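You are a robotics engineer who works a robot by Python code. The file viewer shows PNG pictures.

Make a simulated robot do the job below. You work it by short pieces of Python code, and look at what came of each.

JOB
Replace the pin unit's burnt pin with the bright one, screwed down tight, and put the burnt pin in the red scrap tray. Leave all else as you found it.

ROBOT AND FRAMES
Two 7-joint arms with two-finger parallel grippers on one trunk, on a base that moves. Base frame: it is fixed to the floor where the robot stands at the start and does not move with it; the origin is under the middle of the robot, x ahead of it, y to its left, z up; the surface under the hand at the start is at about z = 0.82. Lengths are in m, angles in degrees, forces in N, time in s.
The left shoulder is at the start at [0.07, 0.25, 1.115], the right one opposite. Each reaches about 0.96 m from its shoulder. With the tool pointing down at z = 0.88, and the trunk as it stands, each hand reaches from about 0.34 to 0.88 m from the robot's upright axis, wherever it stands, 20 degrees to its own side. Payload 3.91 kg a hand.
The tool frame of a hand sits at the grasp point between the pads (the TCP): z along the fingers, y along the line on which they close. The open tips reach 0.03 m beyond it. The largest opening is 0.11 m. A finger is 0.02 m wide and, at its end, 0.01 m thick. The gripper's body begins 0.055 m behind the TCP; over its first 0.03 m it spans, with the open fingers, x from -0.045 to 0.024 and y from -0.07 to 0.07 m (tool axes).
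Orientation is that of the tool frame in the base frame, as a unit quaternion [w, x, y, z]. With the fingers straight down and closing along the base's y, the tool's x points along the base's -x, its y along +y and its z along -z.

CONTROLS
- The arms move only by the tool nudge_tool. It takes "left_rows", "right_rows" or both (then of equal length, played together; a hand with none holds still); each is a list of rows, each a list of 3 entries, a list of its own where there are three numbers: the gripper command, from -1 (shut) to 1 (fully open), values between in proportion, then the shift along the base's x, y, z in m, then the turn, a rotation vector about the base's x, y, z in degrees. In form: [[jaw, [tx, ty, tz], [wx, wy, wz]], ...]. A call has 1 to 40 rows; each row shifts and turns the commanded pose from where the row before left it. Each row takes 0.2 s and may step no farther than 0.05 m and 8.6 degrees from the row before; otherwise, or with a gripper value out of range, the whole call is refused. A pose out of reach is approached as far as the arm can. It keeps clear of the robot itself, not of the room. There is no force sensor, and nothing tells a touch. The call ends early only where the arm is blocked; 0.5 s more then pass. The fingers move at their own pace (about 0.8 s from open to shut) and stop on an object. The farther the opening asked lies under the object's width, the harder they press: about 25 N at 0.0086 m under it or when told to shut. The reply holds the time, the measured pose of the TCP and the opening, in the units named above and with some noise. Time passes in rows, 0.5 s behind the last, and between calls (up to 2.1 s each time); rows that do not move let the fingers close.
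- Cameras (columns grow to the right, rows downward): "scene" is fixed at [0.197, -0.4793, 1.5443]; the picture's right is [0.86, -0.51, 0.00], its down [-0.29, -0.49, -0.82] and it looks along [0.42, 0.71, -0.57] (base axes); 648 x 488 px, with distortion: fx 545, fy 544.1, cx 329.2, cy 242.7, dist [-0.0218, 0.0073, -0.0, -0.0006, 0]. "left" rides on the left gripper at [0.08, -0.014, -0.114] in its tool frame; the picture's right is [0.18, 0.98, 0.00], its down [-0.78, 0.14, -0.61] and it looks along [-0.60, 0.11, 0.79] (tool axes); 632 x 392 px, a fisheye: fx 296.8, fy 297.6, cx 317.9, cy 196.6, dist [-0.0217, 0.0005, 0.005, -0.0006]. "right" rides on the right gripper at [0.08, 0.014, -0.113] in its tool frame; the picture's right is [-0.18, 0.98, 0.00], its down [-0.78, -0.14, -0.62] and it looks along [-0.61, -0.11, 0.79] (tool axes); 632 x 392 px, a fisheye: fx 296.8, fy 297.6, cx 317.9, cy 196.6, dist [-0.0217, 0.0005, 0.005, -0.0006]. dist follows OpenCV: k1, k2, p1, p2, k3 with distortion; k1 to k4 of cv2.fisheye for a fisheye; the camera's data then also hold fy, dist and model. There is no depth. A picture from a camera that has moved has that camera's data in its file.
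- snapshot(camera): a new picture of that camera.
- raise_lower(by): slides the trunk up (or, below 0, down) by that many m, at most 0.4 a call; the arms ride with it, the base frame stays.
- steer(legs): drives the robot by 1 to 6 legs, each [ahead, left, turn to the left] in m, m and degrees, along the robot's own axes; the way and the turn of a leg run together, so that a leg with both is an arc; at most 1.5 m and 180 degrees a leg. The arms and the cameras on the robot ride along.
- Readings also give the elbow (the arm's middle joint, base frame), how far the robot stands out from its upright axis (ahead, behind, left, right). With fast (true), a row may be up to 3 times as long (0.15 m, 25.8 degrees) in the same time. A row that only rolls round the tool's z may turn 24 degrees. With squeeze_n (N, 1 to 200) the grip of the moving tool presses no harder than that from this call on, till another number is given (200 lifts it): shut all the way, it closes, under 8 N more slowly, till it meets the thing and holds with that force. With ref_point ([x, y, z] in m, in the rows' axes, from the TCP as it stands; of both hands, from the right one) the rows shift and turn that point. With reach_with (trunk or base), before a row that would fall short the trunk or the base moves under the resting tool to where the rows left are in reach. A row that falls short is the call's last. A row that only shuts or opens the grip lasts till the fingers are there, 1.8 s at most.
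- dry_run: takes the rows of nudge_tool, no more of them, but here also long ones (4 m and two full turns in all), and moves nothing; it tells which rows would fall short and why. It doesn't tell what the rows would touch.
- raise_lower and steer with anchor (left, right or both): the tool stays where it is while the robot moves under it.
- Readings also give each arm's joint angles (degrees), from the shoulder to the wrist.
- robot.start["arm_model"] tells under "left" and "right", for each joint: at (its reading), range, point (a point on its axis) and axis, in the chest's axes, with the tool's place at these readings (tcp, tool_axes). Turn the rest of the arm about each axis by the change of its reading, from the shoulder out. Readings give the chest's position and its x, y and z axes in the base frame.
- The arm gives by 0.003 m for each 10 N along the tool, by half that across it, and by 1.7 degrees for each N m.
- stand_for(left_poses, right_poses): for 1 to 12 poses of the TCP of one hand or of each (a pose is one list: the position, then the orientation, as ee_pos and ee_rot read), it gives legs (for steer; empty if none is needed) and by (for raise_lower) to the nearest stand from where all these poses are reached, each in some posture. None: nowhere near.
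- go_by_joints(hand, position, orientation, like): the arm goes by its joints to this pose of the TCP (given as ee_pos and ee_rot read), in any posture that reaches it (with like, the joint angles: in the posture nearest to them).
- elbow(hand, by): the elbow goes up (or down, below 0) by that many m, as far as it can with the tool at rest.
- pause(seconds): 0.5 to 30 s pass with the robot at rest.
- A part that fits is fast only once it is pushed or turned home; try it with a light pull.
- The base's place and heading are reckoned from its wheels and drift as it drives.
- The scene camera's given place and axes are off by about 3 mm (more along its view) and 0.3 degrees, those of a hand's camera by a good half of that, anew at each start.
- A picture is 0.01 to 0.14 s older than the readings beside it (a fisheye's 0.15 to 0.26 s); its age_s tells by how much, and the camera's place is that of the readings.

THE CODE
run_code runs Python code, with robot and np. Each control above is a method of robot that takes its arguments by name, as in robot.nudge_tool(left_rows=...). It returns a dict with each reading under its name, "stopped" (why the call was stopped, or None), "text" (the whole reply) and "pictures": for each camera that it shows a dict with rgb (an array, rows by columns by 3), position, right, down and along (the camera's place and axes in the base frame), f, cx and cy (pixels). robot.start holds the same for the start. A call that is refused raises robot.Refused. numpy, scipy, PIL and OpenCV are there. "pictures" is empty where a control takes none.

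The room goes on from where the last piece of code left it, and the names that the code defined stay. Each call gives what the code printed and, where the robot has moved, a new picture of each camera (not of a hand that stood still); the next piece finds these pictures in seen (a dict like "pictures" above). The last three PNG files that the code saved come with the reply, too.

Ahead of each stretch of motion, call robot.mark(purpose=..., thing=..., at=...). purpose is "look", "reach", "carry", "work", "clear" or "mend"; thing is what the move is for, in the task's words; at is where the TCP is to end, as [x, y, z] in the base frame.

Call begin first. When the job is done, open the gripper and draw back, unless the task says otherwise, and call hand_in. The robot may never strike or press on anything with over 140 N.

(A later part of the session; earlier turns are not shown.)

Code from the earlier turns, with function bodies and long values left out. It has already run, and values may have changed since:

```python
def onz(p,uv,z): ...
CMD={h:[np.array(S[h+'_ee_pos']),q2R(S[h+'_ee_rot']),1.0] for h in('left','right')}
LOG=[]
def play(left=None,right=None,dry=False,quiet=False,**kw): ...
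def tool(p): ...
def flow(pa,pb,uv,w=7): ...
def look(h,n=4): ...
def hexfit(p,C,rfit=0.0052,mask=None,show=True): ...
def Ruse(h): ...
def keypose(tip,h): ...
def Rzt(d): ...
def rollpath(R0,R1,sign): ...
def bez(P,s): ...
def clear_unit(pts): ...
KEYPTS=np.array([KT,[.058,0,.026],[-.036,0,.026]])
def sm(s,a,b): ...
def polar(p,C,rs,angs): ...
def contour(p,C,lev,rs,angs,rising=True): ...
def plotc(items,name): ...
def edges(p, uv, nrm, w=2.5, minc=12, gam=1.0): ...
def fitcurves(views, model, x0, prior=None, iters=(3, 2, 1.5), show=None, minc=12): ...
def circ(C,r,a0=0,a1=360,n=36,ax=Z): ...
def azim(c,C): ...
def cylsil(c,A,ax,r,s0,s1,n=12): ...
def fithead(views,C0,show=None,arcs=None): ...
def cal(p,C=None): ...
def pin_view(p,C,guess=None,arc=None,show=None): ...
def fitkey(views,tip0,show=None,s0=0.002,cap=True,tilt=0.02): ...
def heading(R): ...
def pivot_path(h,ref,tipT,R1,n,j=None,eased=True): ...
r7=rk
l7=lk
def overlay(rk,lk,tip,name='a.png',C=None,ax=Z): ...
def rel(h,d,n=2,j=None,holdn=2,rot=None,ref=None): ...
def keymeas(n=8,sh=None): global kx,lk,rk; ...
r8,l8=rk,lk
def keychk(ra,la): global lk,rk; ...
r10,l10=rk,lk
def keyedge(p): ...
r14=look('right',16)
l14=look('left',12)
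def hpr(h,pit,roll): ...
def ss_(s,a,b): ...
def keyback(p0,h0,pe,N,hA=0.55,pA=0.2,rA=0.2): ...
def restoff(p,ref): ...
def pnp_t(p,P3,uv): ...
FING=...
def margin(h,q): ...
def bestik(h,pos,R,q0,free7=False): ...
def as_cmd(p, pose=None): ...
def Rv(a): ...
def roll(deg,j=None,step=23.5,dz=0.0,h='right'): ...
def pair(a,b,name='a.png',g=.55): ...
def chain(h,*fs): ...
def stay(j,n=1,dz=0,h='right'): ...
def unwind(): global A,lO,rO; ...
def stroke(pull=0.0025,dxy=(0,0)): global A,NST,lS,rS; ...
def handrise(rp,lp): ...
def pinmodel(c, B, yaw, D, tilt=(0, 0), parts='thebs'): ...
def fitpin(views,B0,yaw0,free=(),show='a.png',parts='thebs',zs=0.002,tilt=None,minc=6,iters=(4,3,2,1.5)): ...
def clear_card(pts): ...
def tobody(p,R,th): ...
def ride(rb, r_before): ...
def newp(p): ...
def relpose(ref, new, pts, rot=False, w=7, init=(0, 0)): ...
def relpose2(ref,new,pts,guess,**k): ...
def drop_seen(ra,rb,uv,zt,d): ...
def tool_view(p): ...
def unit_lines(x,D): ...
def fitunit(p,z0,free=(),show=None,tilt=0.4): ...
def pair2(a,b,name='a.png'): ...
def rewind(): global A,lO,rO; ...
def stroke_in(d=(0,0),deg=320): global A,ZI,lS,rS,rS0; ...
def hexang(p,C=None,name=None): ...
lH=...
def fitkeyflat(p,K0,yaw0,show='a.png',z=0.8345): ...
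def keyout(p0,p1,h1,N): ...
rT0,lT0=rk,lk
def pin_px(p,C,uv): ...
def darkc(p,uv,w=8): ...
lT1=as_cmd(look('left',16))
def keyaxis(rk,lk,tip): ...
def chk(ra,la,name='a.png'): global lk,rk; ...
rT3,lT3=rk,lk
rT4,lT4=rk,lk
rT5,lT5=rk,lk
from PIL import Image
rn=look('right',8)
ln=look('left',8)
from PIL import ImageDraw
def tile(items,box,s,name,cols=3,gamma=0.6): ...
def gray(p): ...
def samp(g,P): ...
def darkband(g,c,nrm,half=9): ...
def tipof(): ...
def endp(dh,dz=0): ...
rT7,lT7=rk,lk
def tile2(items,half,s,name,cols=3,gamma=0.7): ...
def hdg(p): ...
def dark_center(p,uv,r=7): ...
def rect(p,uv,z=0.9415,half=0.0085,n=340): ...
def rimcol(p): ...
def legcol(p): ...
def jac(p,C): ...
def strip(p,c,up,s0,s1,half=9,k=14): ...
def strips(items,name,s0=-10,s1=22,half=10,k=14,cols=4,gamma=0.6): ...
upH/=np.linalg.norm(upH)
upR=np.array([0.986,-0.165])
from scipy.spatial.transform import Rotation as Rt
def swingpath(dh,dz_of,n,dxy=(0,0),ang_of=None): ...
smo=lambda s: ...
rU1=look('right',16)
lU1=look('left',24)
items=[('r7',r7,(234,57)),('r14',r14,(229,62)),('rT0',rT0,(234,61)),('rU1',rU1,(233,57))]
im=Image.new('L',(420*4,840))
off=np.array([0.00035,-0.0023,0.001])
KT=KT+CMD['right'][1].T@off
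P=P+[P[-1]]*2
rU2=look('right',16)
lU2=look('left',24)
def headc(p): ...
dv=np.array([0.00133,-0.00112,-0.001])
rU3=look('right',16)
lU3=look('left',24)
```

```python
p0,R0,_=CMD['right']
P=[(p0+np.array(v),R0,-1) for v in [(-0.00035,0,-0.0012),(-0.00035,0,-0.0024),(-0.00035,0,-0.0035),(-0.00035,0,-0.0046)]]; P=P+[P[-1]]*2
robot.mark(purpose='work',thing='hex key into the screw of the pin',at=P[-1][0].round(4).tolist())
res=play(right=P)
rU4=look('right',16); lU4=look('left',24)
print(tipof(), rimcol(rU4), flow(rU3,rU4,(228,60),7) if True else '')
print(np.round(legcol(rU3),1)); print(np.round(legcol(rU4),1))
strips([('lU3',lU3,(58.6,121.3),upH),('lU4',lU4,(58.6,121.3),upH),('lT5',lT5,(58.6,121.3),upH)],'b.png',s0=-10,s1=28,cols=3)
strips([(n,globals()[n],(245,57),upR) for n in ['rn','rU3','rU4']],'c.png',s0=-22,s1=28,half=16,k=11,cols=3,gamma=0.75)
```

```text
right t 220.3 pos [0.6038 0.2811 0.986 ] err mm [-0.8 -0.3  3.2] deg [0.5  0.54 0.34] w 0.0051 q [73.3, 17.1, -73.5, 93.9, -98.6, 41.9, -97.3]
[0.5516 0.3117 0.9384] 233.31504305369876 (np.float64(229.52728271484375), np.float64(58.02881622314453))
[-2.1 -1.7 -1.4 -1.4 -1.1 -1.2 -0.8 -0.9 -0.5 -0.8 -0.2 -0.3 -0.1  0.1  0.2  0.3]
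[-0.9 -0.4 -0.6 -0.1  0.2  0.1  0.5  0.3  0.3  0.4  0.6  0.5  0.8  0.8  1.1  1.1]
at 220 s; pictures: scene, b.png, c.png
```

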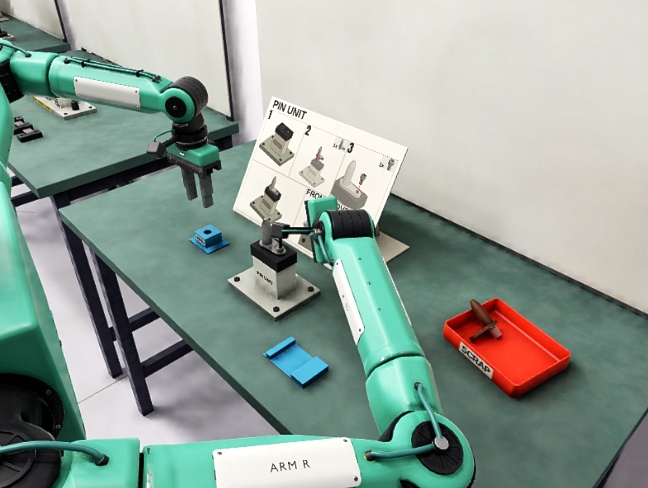

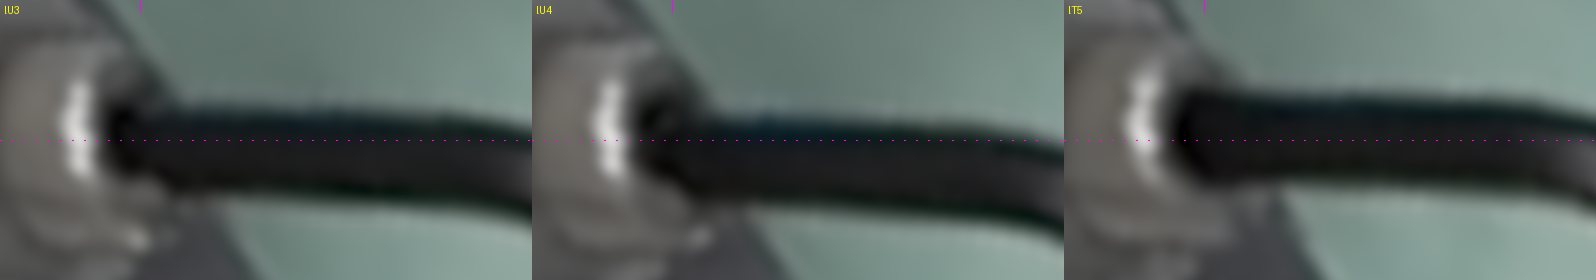

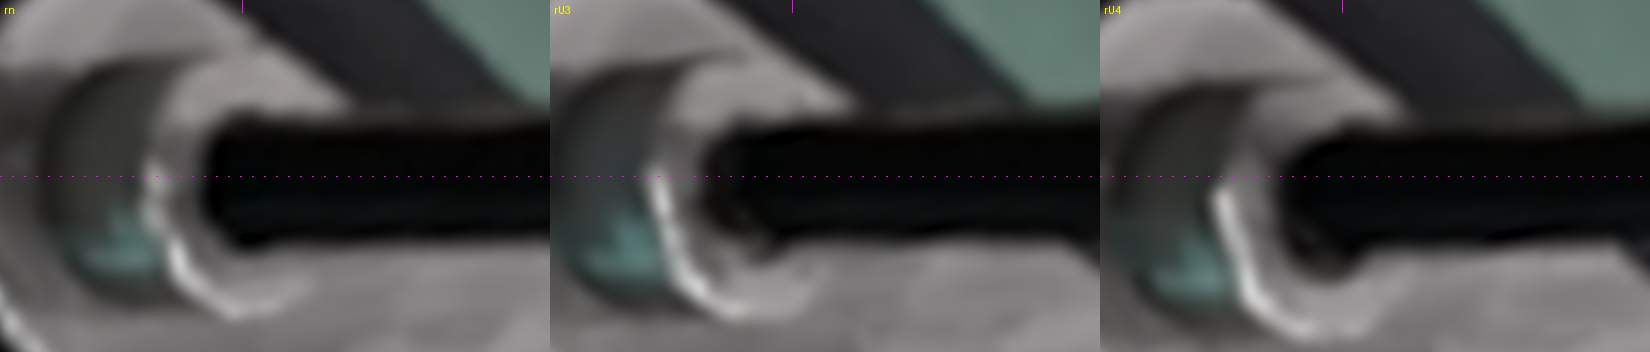

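```python
from scipy.optimize import least_squares
def reg(pa,pb,box,init=(0,0),mask=None):
    # shift of pb against pa on a softly thresholded 'key is black' image
    def kimg(p):
        g=gray(p); return g
    A=kimg(pa); B=kimg(pb); x0,y0,x1,y1=box
    yy,xx=np.mgrid[y0:y1,x0:x1]; P=np.stack([xx,yy],-1).reshape(-1,2).astype(float)
    if mask is not None: P=P[mask(P)]
    a=samp(A,P)
    def f(x):
        b=samp(B,P+x[:2]); M=np.c_[b,np.ones_like(b)]
        return M@np.linalg.lstsq(M,a,rcond=None)[0]-a
    r=least_squares(f,np.array(init,float),diff_step=None,x_scale=1); return r.x.round(2),np.sqrt(np.mean(r.fun**2)).round(1)
Cs=np.array([0.547,0.307,0.9415])
JLk=jac(ln,np.array([0.5461,0.3055,0.968]))[1]; JLh=jac(ln,np.array([0.5461,0.3055,0.9415]))[1]
JRh=jac(rn,np.array(onz(rn,np.array([245,56.5]),0.9415)).ravel())[1]
print(JLk.round(2),JRh.round(2))
for rr,ll in [('rU2','lU2'),('rU3','lU3'),('rU4','lU4')]:
    R_,L_=globals()[rr],globals()[ll]
    kl=reg(ln,L_,(26,128,48,158)); ul=reg(ln,L_,(50,100,90,112))
    kr=reg(rn,R_,(270,44,312,80))
    hr=reg(rn,R_,(218,42,240,80),init=(rimcol(R_)-236,0))
    print(rr,'key in L',kl,'unit in L',ul,'key in R',kr,'head in R',hr)
    A=np.vstack([JLk,JRh]); b=np.r_[kl[0]-ul[0],kr[0]*0.9-hr[0]]
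    x=np.linalg.lstsq(A,b,rcond=None); print('  key vs rn (mm)',x[0].round(2),(A@x[0]-b).round(2))
tile([(n,globals()[n]) for n in ['ln','lU2','lU3','lU4']],(20,108,70,165),8.4,'a.png',cols=4,gamma=0.7)
```

```text
[[ 0.05  0.76 -0.78]
 [ 1.03  0.44  0.63]] [[ 0.72  1.16  1.36]
 [ 1.62 -0.88 -0.23]]
rU2 key in L (array([0.06, 0.51]), np.float64(2.7)) unit in L (array([0.2 , 0.03]), np.float64(3.3)) key in R (array([-0.76,  0.29]), np.float64(6.5)) head in R (array([-4.55,  4.1 ]), np.float64(10.2))
  key vs rn (mm) [-1.2   1.78  1.86] [-0.03  0.25 -0.15 -0.09]
rU3 key in L (array([-0.44,  1.77]), np.float64(5.4)) unit in L (array([0.18, 0.06]), np.float64(3.9)) key in R (array([-1.01, -0.18]), np.float64(8.6)) head in R (array([-4.1 ,  0.15]), np.float64(8.8))
  key vs rn (mm) [0.42 0.72 1.52] [ 0. -0.  0.  0.]
rU4 key in L (array([0.62, 2.08]), np.float64(5.4)) unit in L (array([0.19, 0.14]), np.float64(4.5)) key in R (array([-0.17, -1.19]), np.float64(12.7)) head in R (array([-2.86, -1.73]), np.float64(10.1))
  key vs rn (mm) [1.07 1.06 0.54] [ 0.   -0.03  0.02  0.01]
at 220 s; pictures: a.png
```

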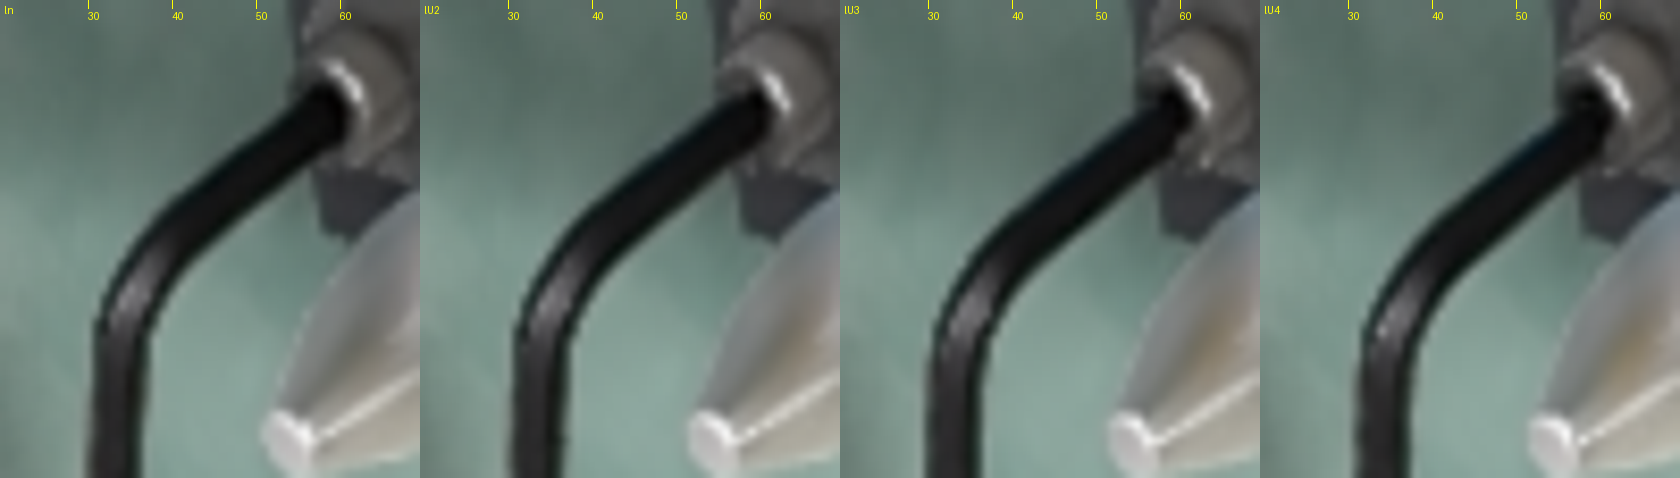

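```python
def where(R_,L_):
    kl=reg(ln,L_,(26,128,48,158)); ul=reg(ln,L_,(50,100,90,112))
    kr=reg(rn,R_,(270,44,312,80)); hr=reg(rn,R_,(218,42,240,80),init=(rimcol(R_)-236,0))
    A=np.vstack([JLk,JRh]); b=np.r_[kl[0]-ul[0],kr[0]*0.9-hr[0]]
    x=np.linalg.lstsq(A,b,rcond=None)[0]; print('key vs rn (mm)',x.round(2),'res',(A@x-b).round(2),'key in R',kr[0],'rim',round(rimcol(R_),2)); return x
dv=np.array([-0.0014,-0.0006,0.001])
robot.mark(purpose='work',thing='hex key into the screw of the pin',at=(CMD['right'][0]+dv).round(4).tolist())
res=play(right=rel('right',dv,n=4,holdn=2))
rU5=look('right',16); lU5=look('left',24); where(rU5,lU5)
strips([('lU4',lU4,(58.6,121.3),upH),('lU5',lU5,(58.6,121.3),upH),('lT5',lT5,(58.6,121.3),upH)],'b.png',s0=-10,s1=28,cols=3)
strips([(n,globals()[n],(245,57),upR) for n in ['rn','rU4','rU5']],'c.png',s0=-22,s1=28,half=16,k=11,cols=3,gamma=0.75)
```

```text
right t 221.6 pos [0.6024 0.2796 0.9858] err mm [-0.8 -1.2  2. ] deg [0.47 0.25 0.17] w 0.0051 q [73.4, 17.1, -73.6, 94.1, -98.9, 42.0, -97.0]
key vs rn (mm) [ 0.35  0.87 -0.31] res [-0.05  0.41 -0.25 -0.15] key in R [0.12 0.01] rim 235.28
at 222 s; pictures: scene, b.png, c.png
```

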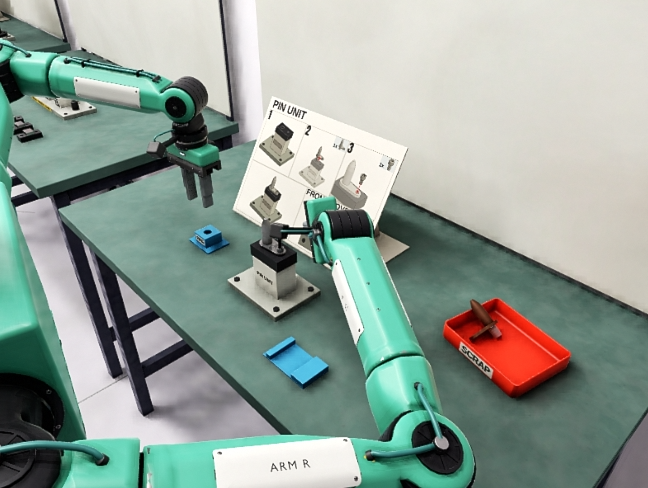

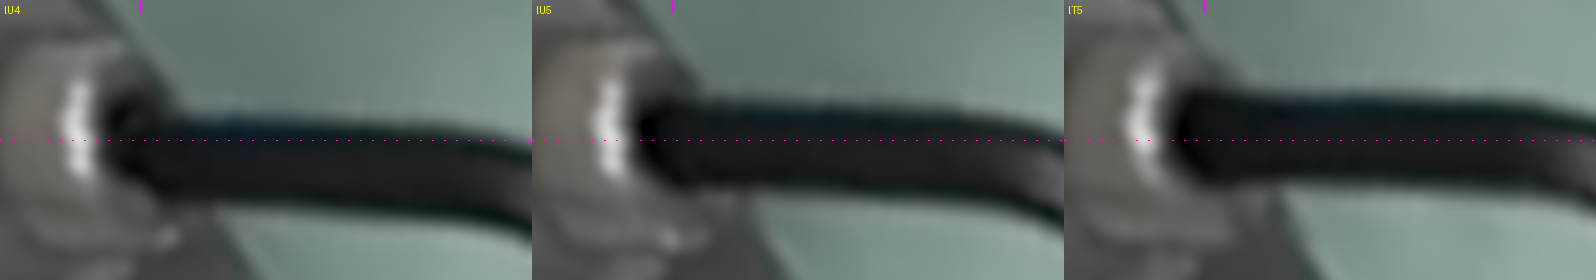

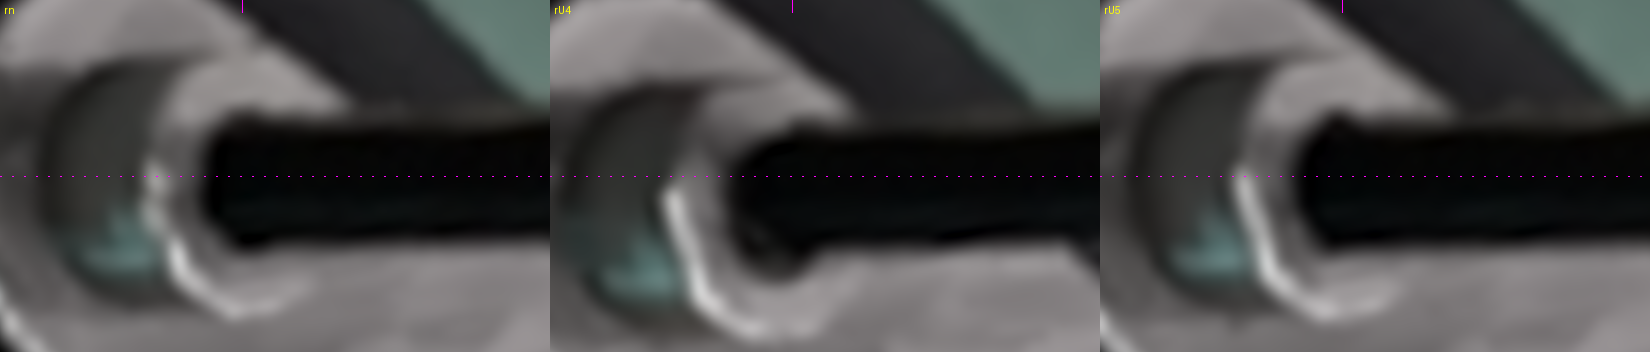

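```python
P=swingpath(11,lambda s:-0.0005*s,6,dxy=(0.0,0.0004)); P=P+[P[-1]]*2
robot.mark(purpose='work',thing='hex key into the screw of the pin',at=P[-1][0].round(4).tolist())
res=play(right=P)
rU6=look('right',16); lU6=look('left',24); print(rimcol(rU6), np.round(legcol(rU6),1))
strips([('lU5',lU5,(58.6,121.3),upH),('lU6',lU6,(58.6,121.3),upH),('lT5',lT5,(58.6,121.3),upH)],'b.png',s0=-10,s1=28,cols=3)
strips([(n,globals()[n],(245,57),upR) for n in ['r13','rU5','rU6']],'c.png',s0=-22,s1=28,half=16,k=11,cols=3,gamma=0.75)
```

```text
right t 223.4 pos [0.6061 0.2905 0.9837] err mm [-1.9 -1.4  0.4] deg [ 0.   -0.07  0.36] w 0.0051 q [72.0, 13.7, -70.2, 86.4, -83.7, 48.0, -118.8]
239.00046903864873 [-2.2 -1.8 -1.8 -1.5 -1.1 -1.1 -1.  -0.9 -0.4 -0.6 -0.2 -0.3  0.   0.3  0.3  0.6]
at 223 s; pictures: scene, right, b.png, c.png
```

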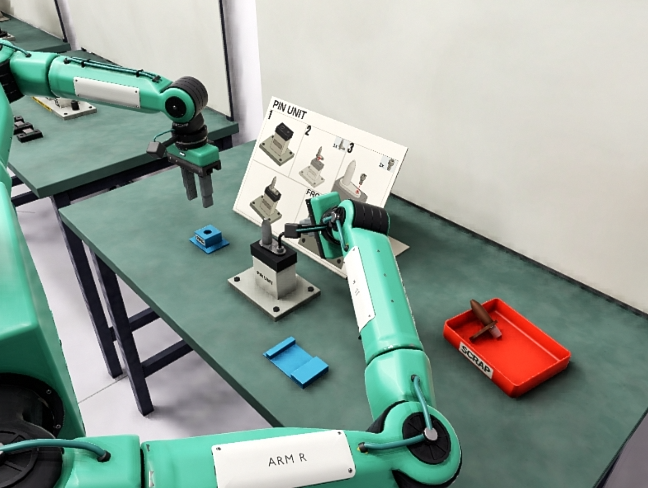

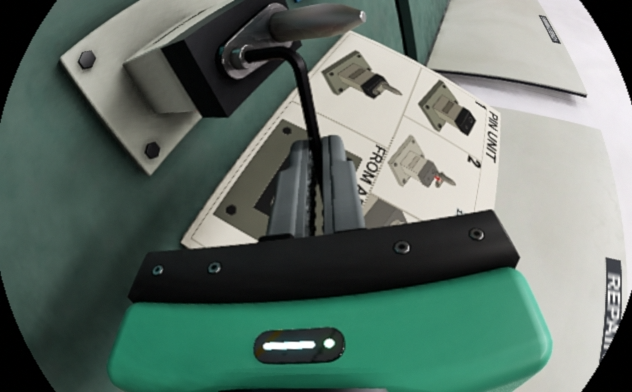

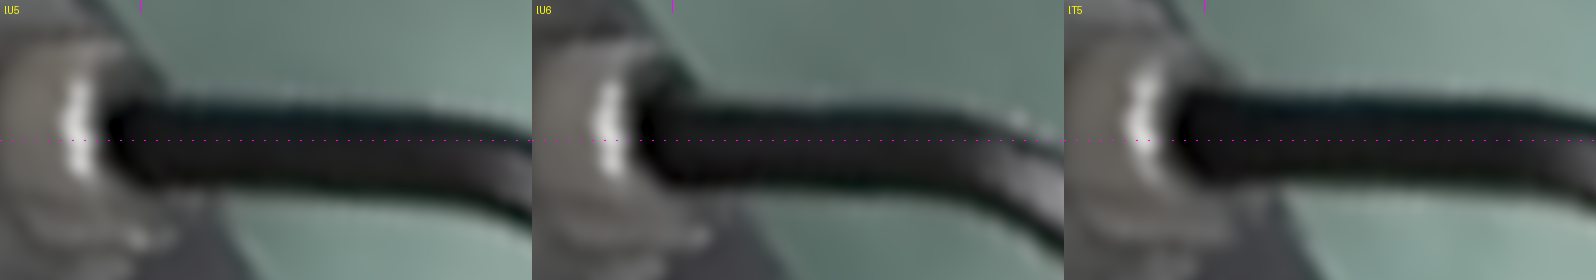

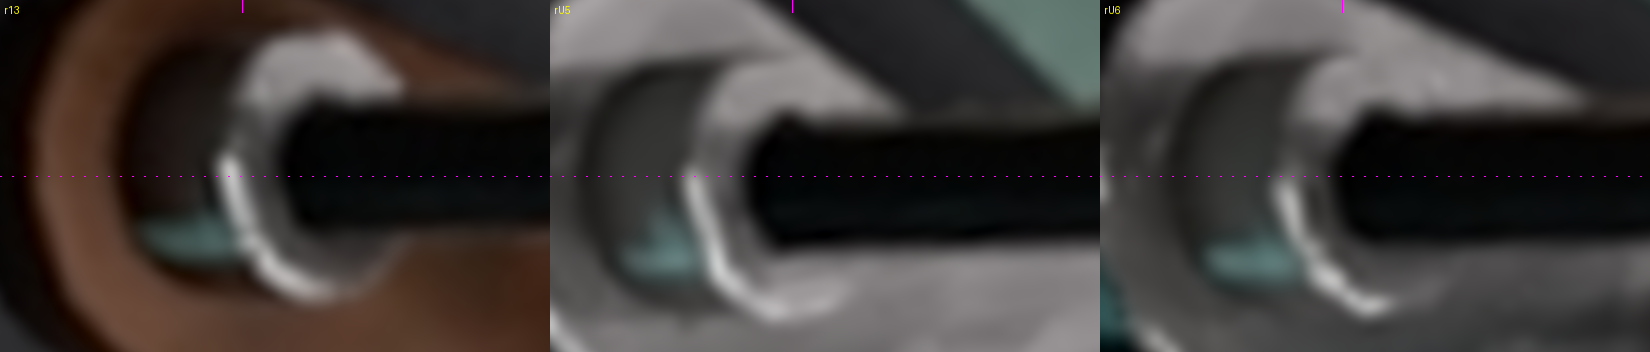

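```python
P=swingpath(-26,lambda s:-0.002*min(1,s/0.22)-0.0006*s,9,dxy=(0.0003,-0.0003),ang_of=lambda s:smo((s-0.2)/0.8)); P=P+[P[-1]]*2
robot.mark(purpose='work',thing='screw of the pin, tightened with the hex key',at=P[-1][0].round(4).tolist())
res=play(right=P)
def st(tag):
    R_=look('right',12); L_=look('left',12); globals()['r'+tag]=R_; globals()['l'+tag]=L_
    print('rim',round(rimcol(R_),2),np.round(legcol(R_),1))
    tile([('rU6',rU6),(tag,R_)],(215,30,355,175),5.5,'a.png',cols=2,gamma=0.7)
    tile([('lU6',lU6),(tag,L_)],(0,100,100,215),7,'b.png',cols=2,gamma=0.7)
st('X1')
```

```text
right t 225.7 pos [0.5924 0.2679 0.9812] err mm [-1.4 -0.3  0.5] deg [ 0.26 -0.58  0.07] w 0.0051 q [72.9, 18.7, -75.2, 103.3, -127.0, 45.4, -64.7]
rim 238.06 [-3.2 -2.9 -3.  -2.7 -2.6 -2.5 -2.  -2.3  nan  nan  nan  nan -0.3 -0.5 -0.2 -0.2]
at 226 s; pictures: scene, right, a.png, b.png
```

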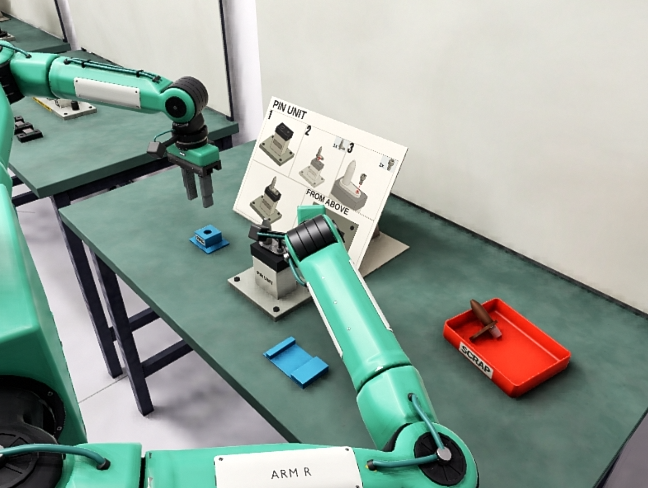

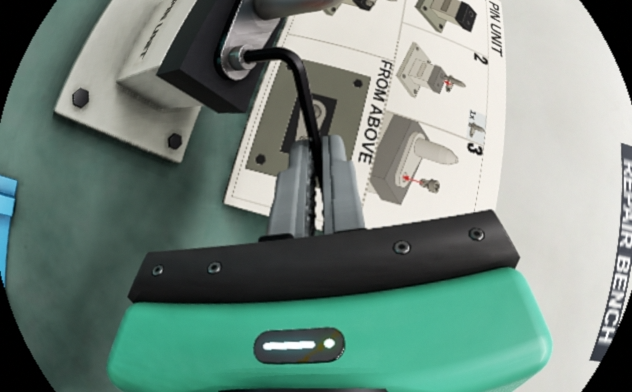

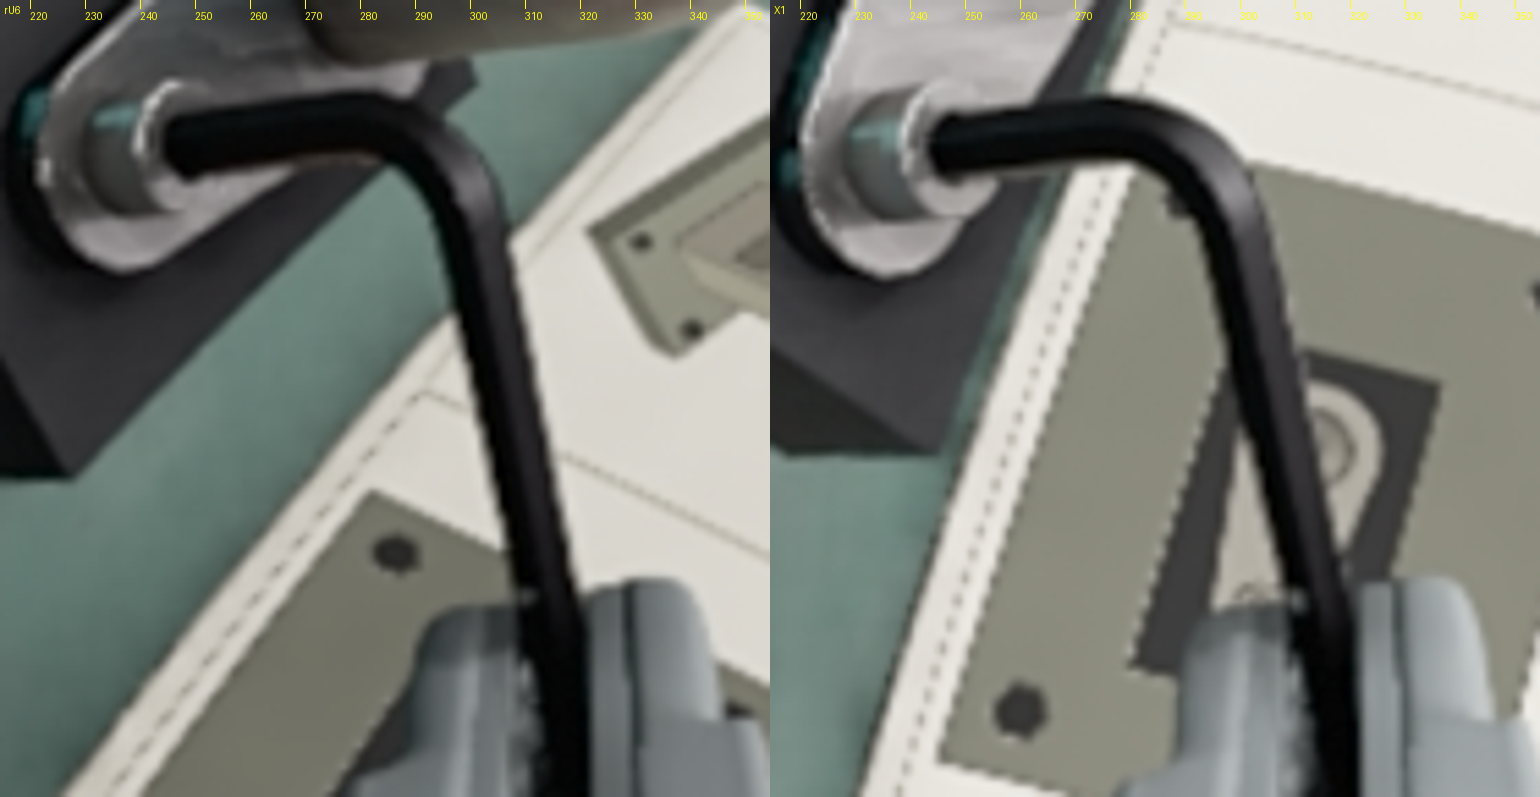

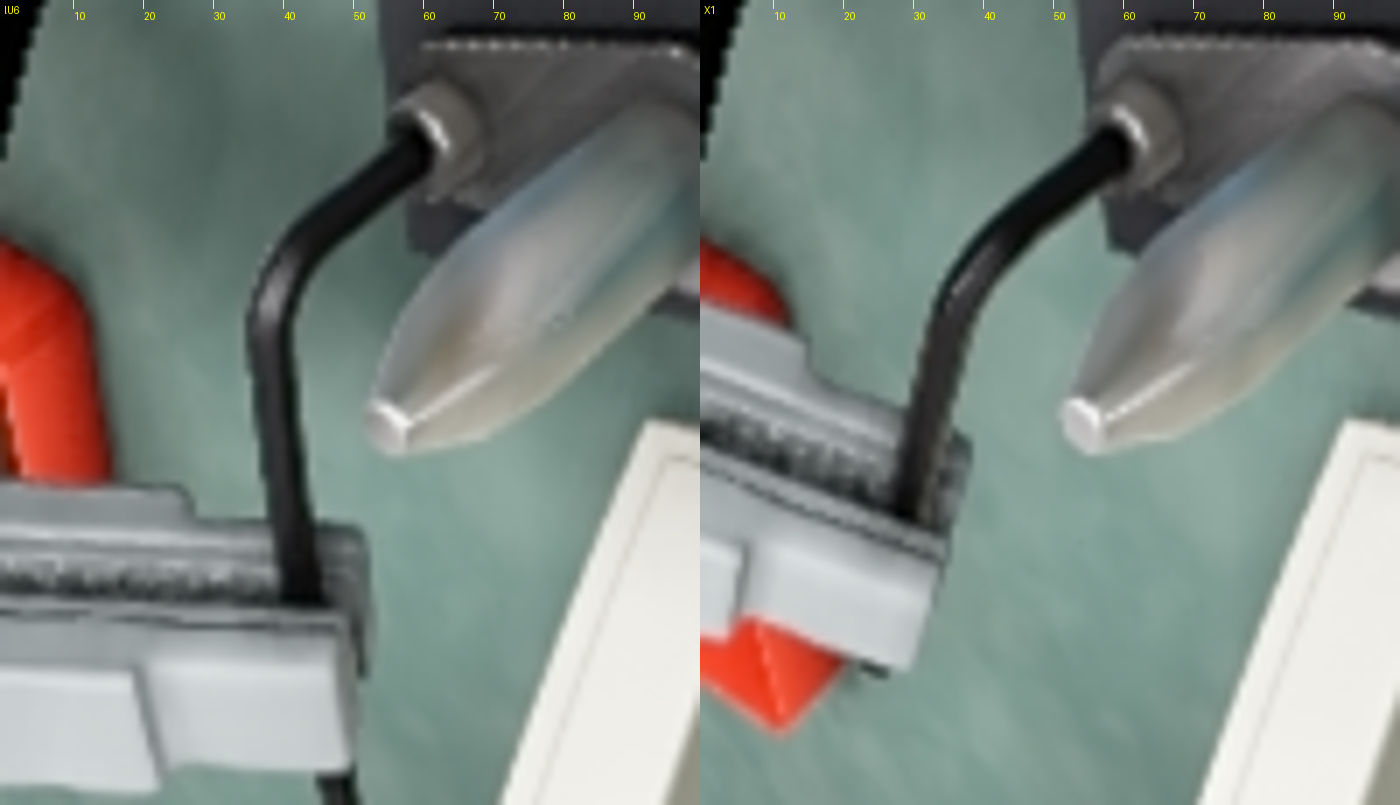

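```python
print(FING if len(np.shape(FING))<2 else np.array(FING)[:12], np.shape(KEYPTS))
print(np.round(np.array(KEYPTS)[::max(1,len(KEYPTS)//12)],4))
def overlayL(L_,R_,box,s,name):
    t,R=tool(R_)
    # tie the hand to the left picture through the screw head seen by both
    c0=rimcol(R_)+9.2; g=gray(R_)
    uvR=dark_center(R_,(c0-2,57),3)
    lines=[]
    return t,R
tile([('lU3',lU3),('lU6',lU6),('lX1',lX1)],(5,145,62,220),10,'a.png',cols=3,gamma=0.8)
tile([('lT7',lT7),('lT3',lT3),('lT4',lT4)],(5,145,62,220),10,'b.png',cols=3,gamma=0.8)
```

```text
[[-0.01  -0.02   0.03 ]
 [-0.01   0.02   0.03 ]
 [-0.01  -0.025  0.01 ]
 [-0.01   0.025  0.01 ]
 [-0.01  -0.025 -0.02 ]
 [-0.01   0.025 -0.02 ]
 [ 0.01  -0.02   0.03 ]
 [ 0.01   0.02   0.03 ]
 [ 0.01  -0.025  0.01 ]
 [ 0.01   0.025  0.01 ]
 [ 0.01  -0.025 -0.02 ]
 [ 0.01   0.025 -0.02 ]] (3, 3)
[[ 0.058  -0.0294  0.0429]
 [ 0.058   0.      0.026 ]
 [-0.036   0.      0.026 ]]
at 226 s; pictures: a.png, b.png
```

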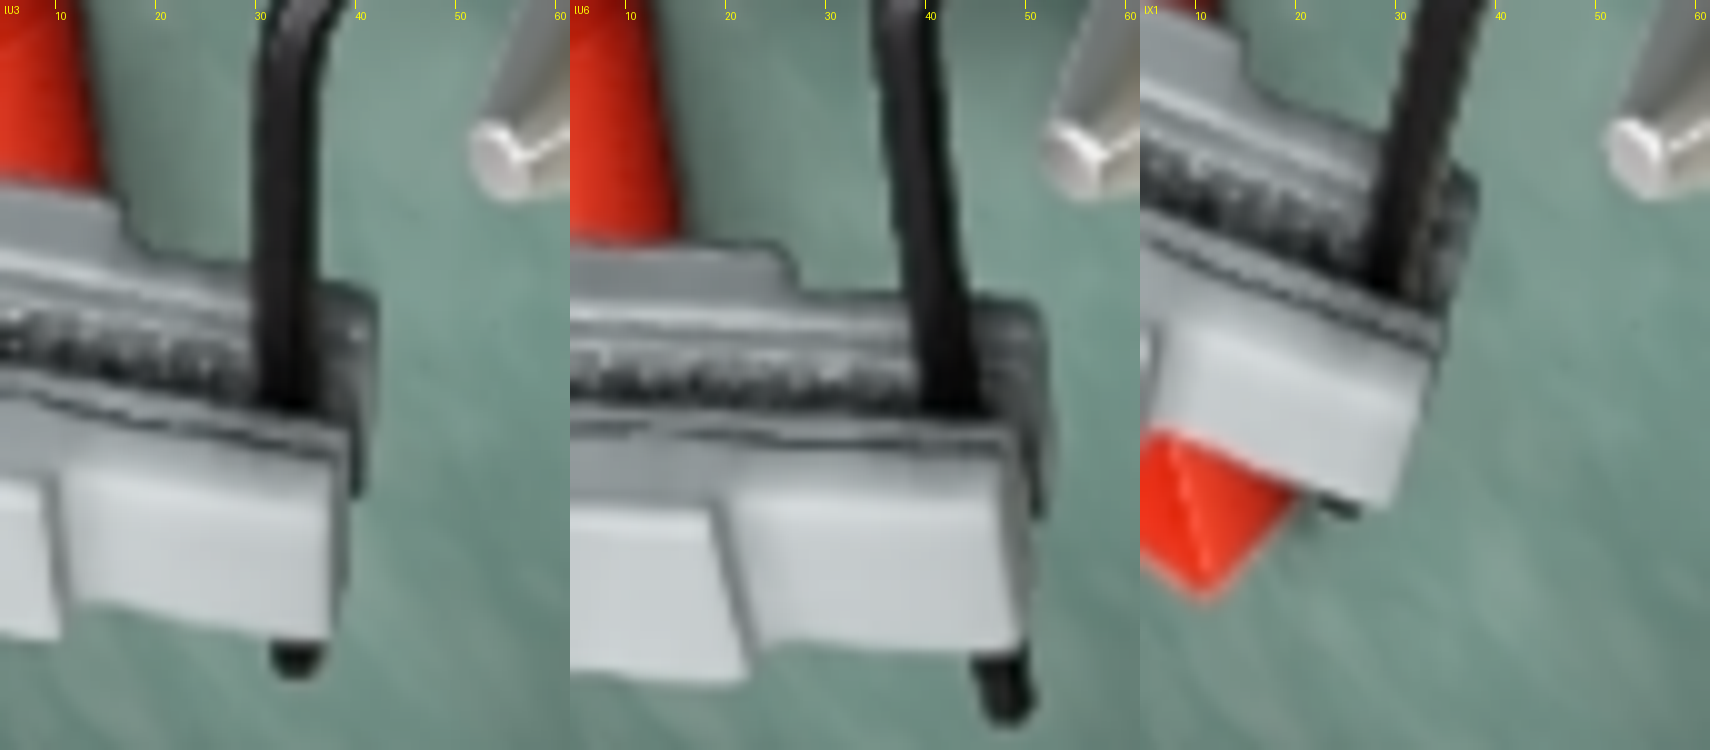

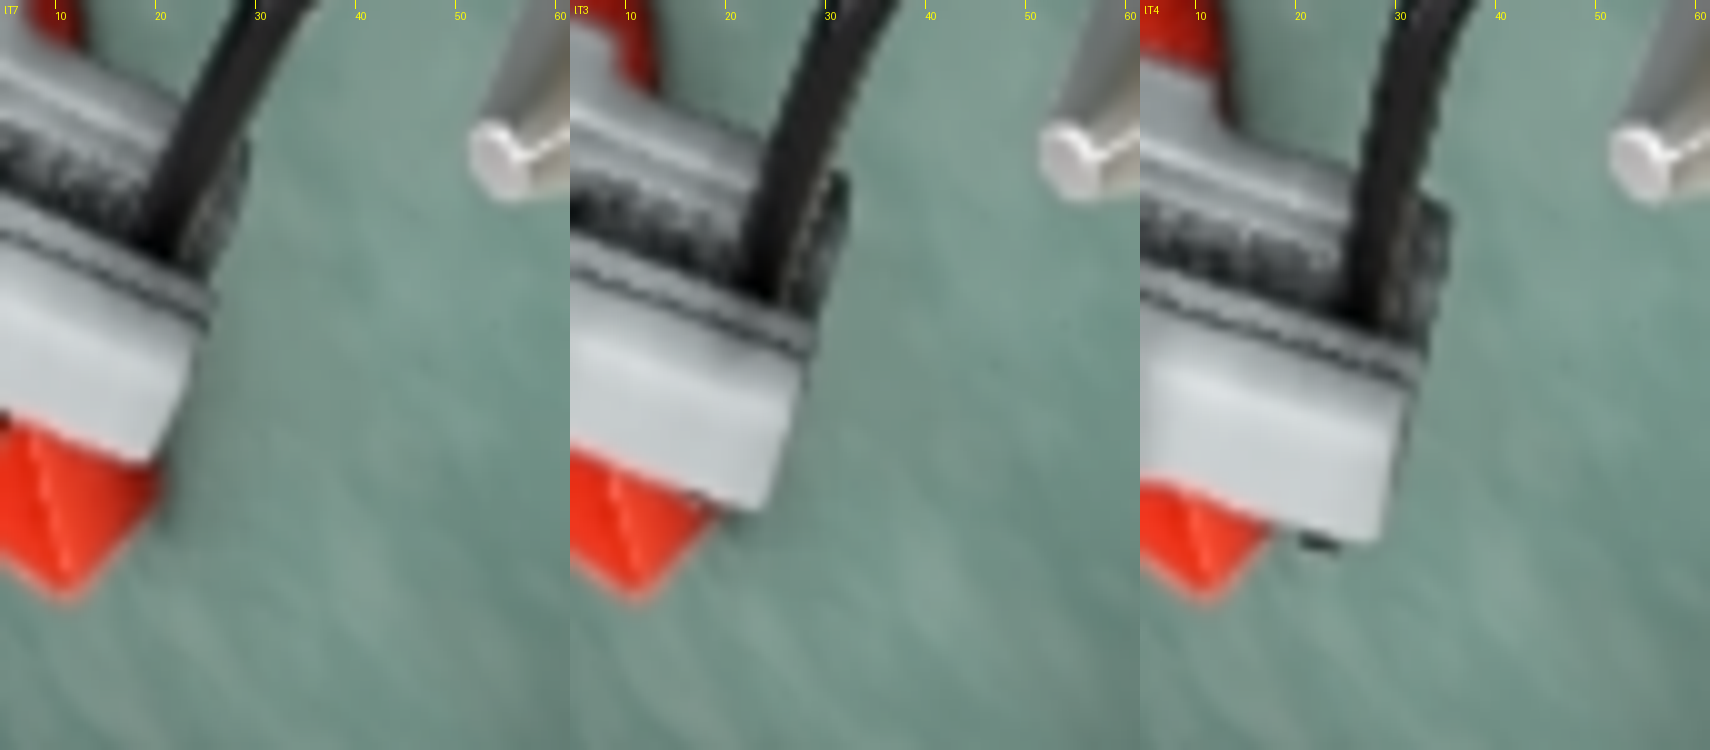

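```python
P=swingpath(-16,lambda s:-0.0006*s,5,ang_of=smo); P=P+[P[-1]]*2
robot.mark(purpose='work',thing='screw of the pin, tightened with the hex key',at=P[-1][0].round(4).tolist())
res=play(right=P)
st('X2')
```

```text
right t 227.2 pos [0.5791 0.2569 0.9812] err mm [-1.2 -1.1  1.1] deg [ 0.12 -0.82  0.16] w 0.0051 q [69.1, 16.4, -73.1, 110.1, -147.6, 60.9, -43.7]
rim 237.91 [-3.2 -3.  -3.1  nan  nan  nan  nan  nan  nan  nan  nan  nan  nan -0.7 -0.7 -0.3]
at 227 s; pictures: scene, right, a.png, b.png
```

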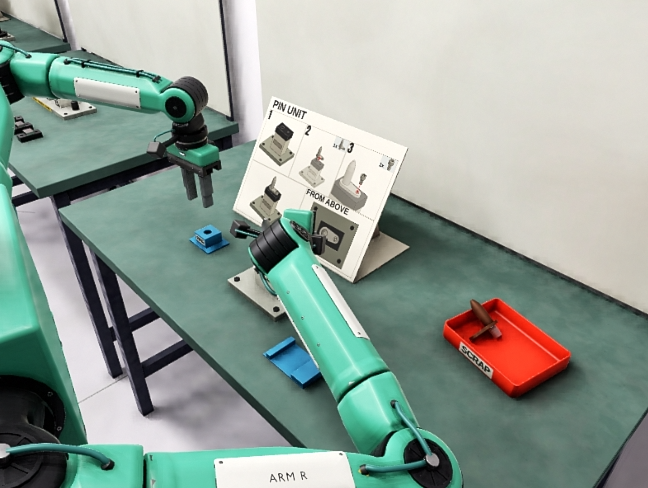

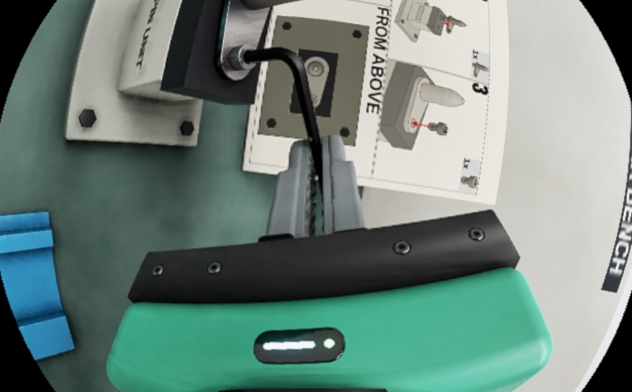

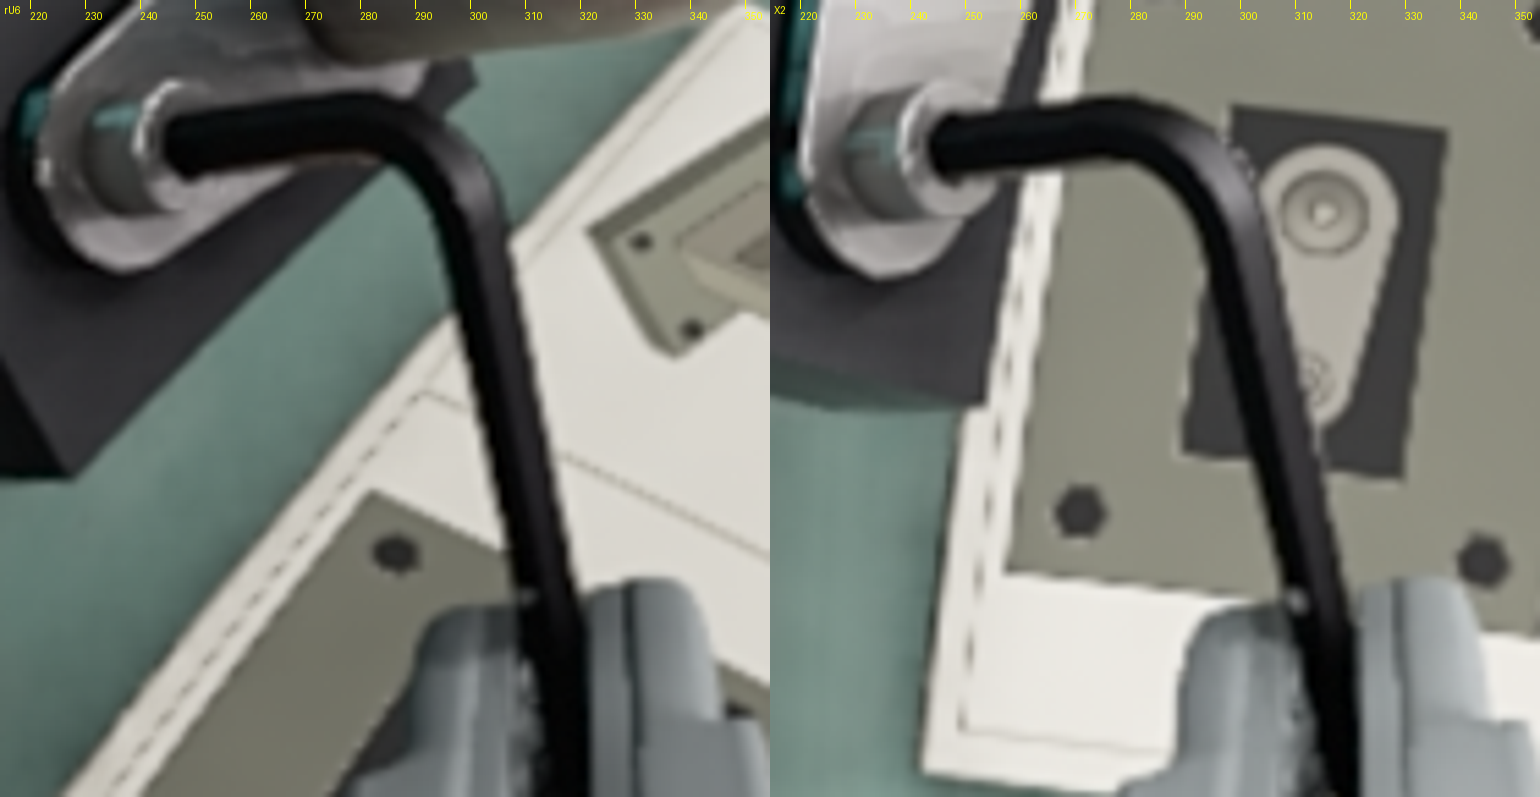

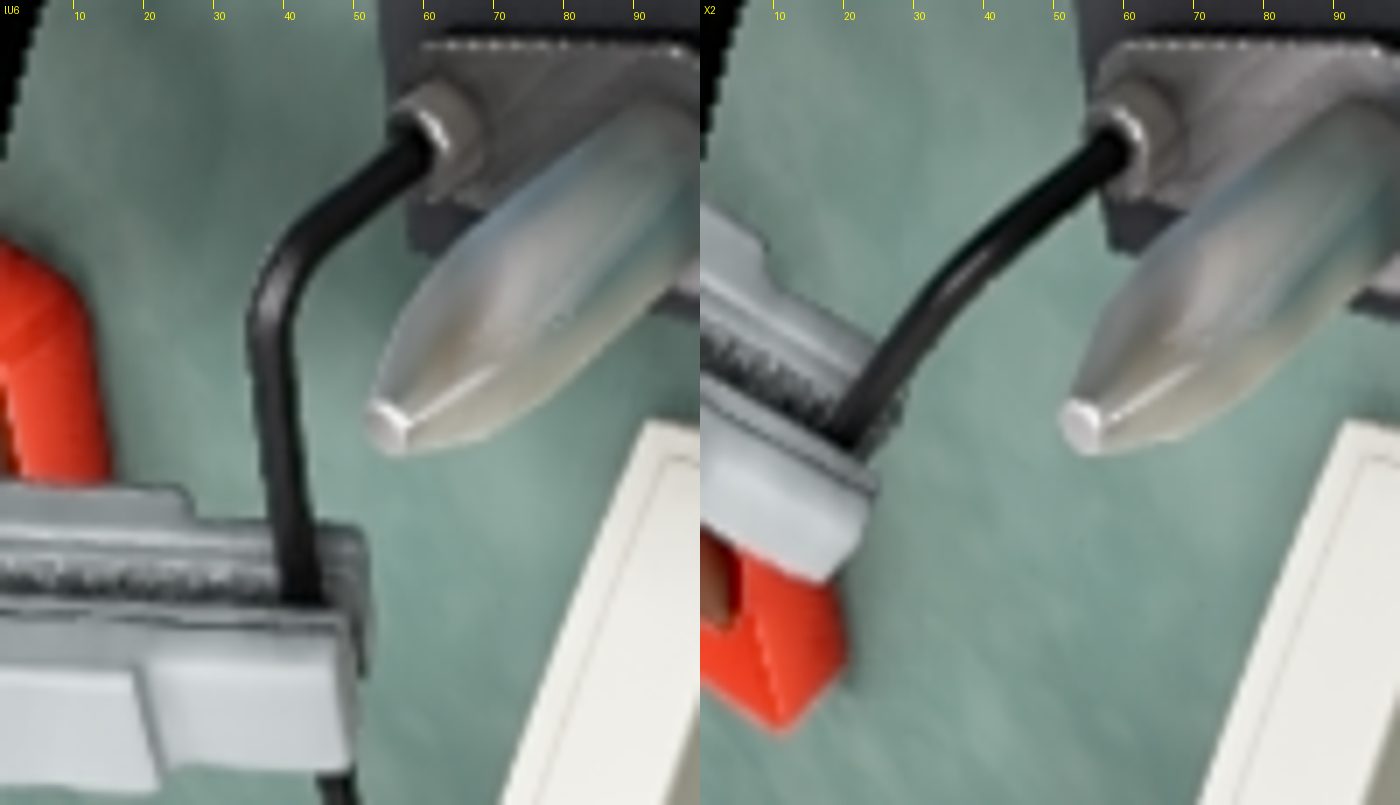

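```python
P=swingpath(-16,lambda s:-0.0006*s,5,ang_of=smo); P=P+[P[-1]]*2
robot.mark(purpose='work',thing='screw of the pin, tightened with the hex key',at=P[-1][0].round(4).tolist())
res=play(right=P)
st('X3')
```

```text
right t 229.0 pos [0.5661 0.2504 0.9822] err mm [ 1.6 -1.4  2.7] deg [-0.1  -0.78  0.24] w 0.0051 q [67.3, 11.7, -73.7, 113.4, -160.6, 78.9, -29.3]
rim 236.81 [ nan  nan -3.3 -3.4 -3.2 -3.1 -3.  -2.6 -2.1 -2.2 -1.6 -1.8 -1.2 -0.9 -1.  -0.4]
at 229 s; pictures: scene, right, a.png, b.png
```

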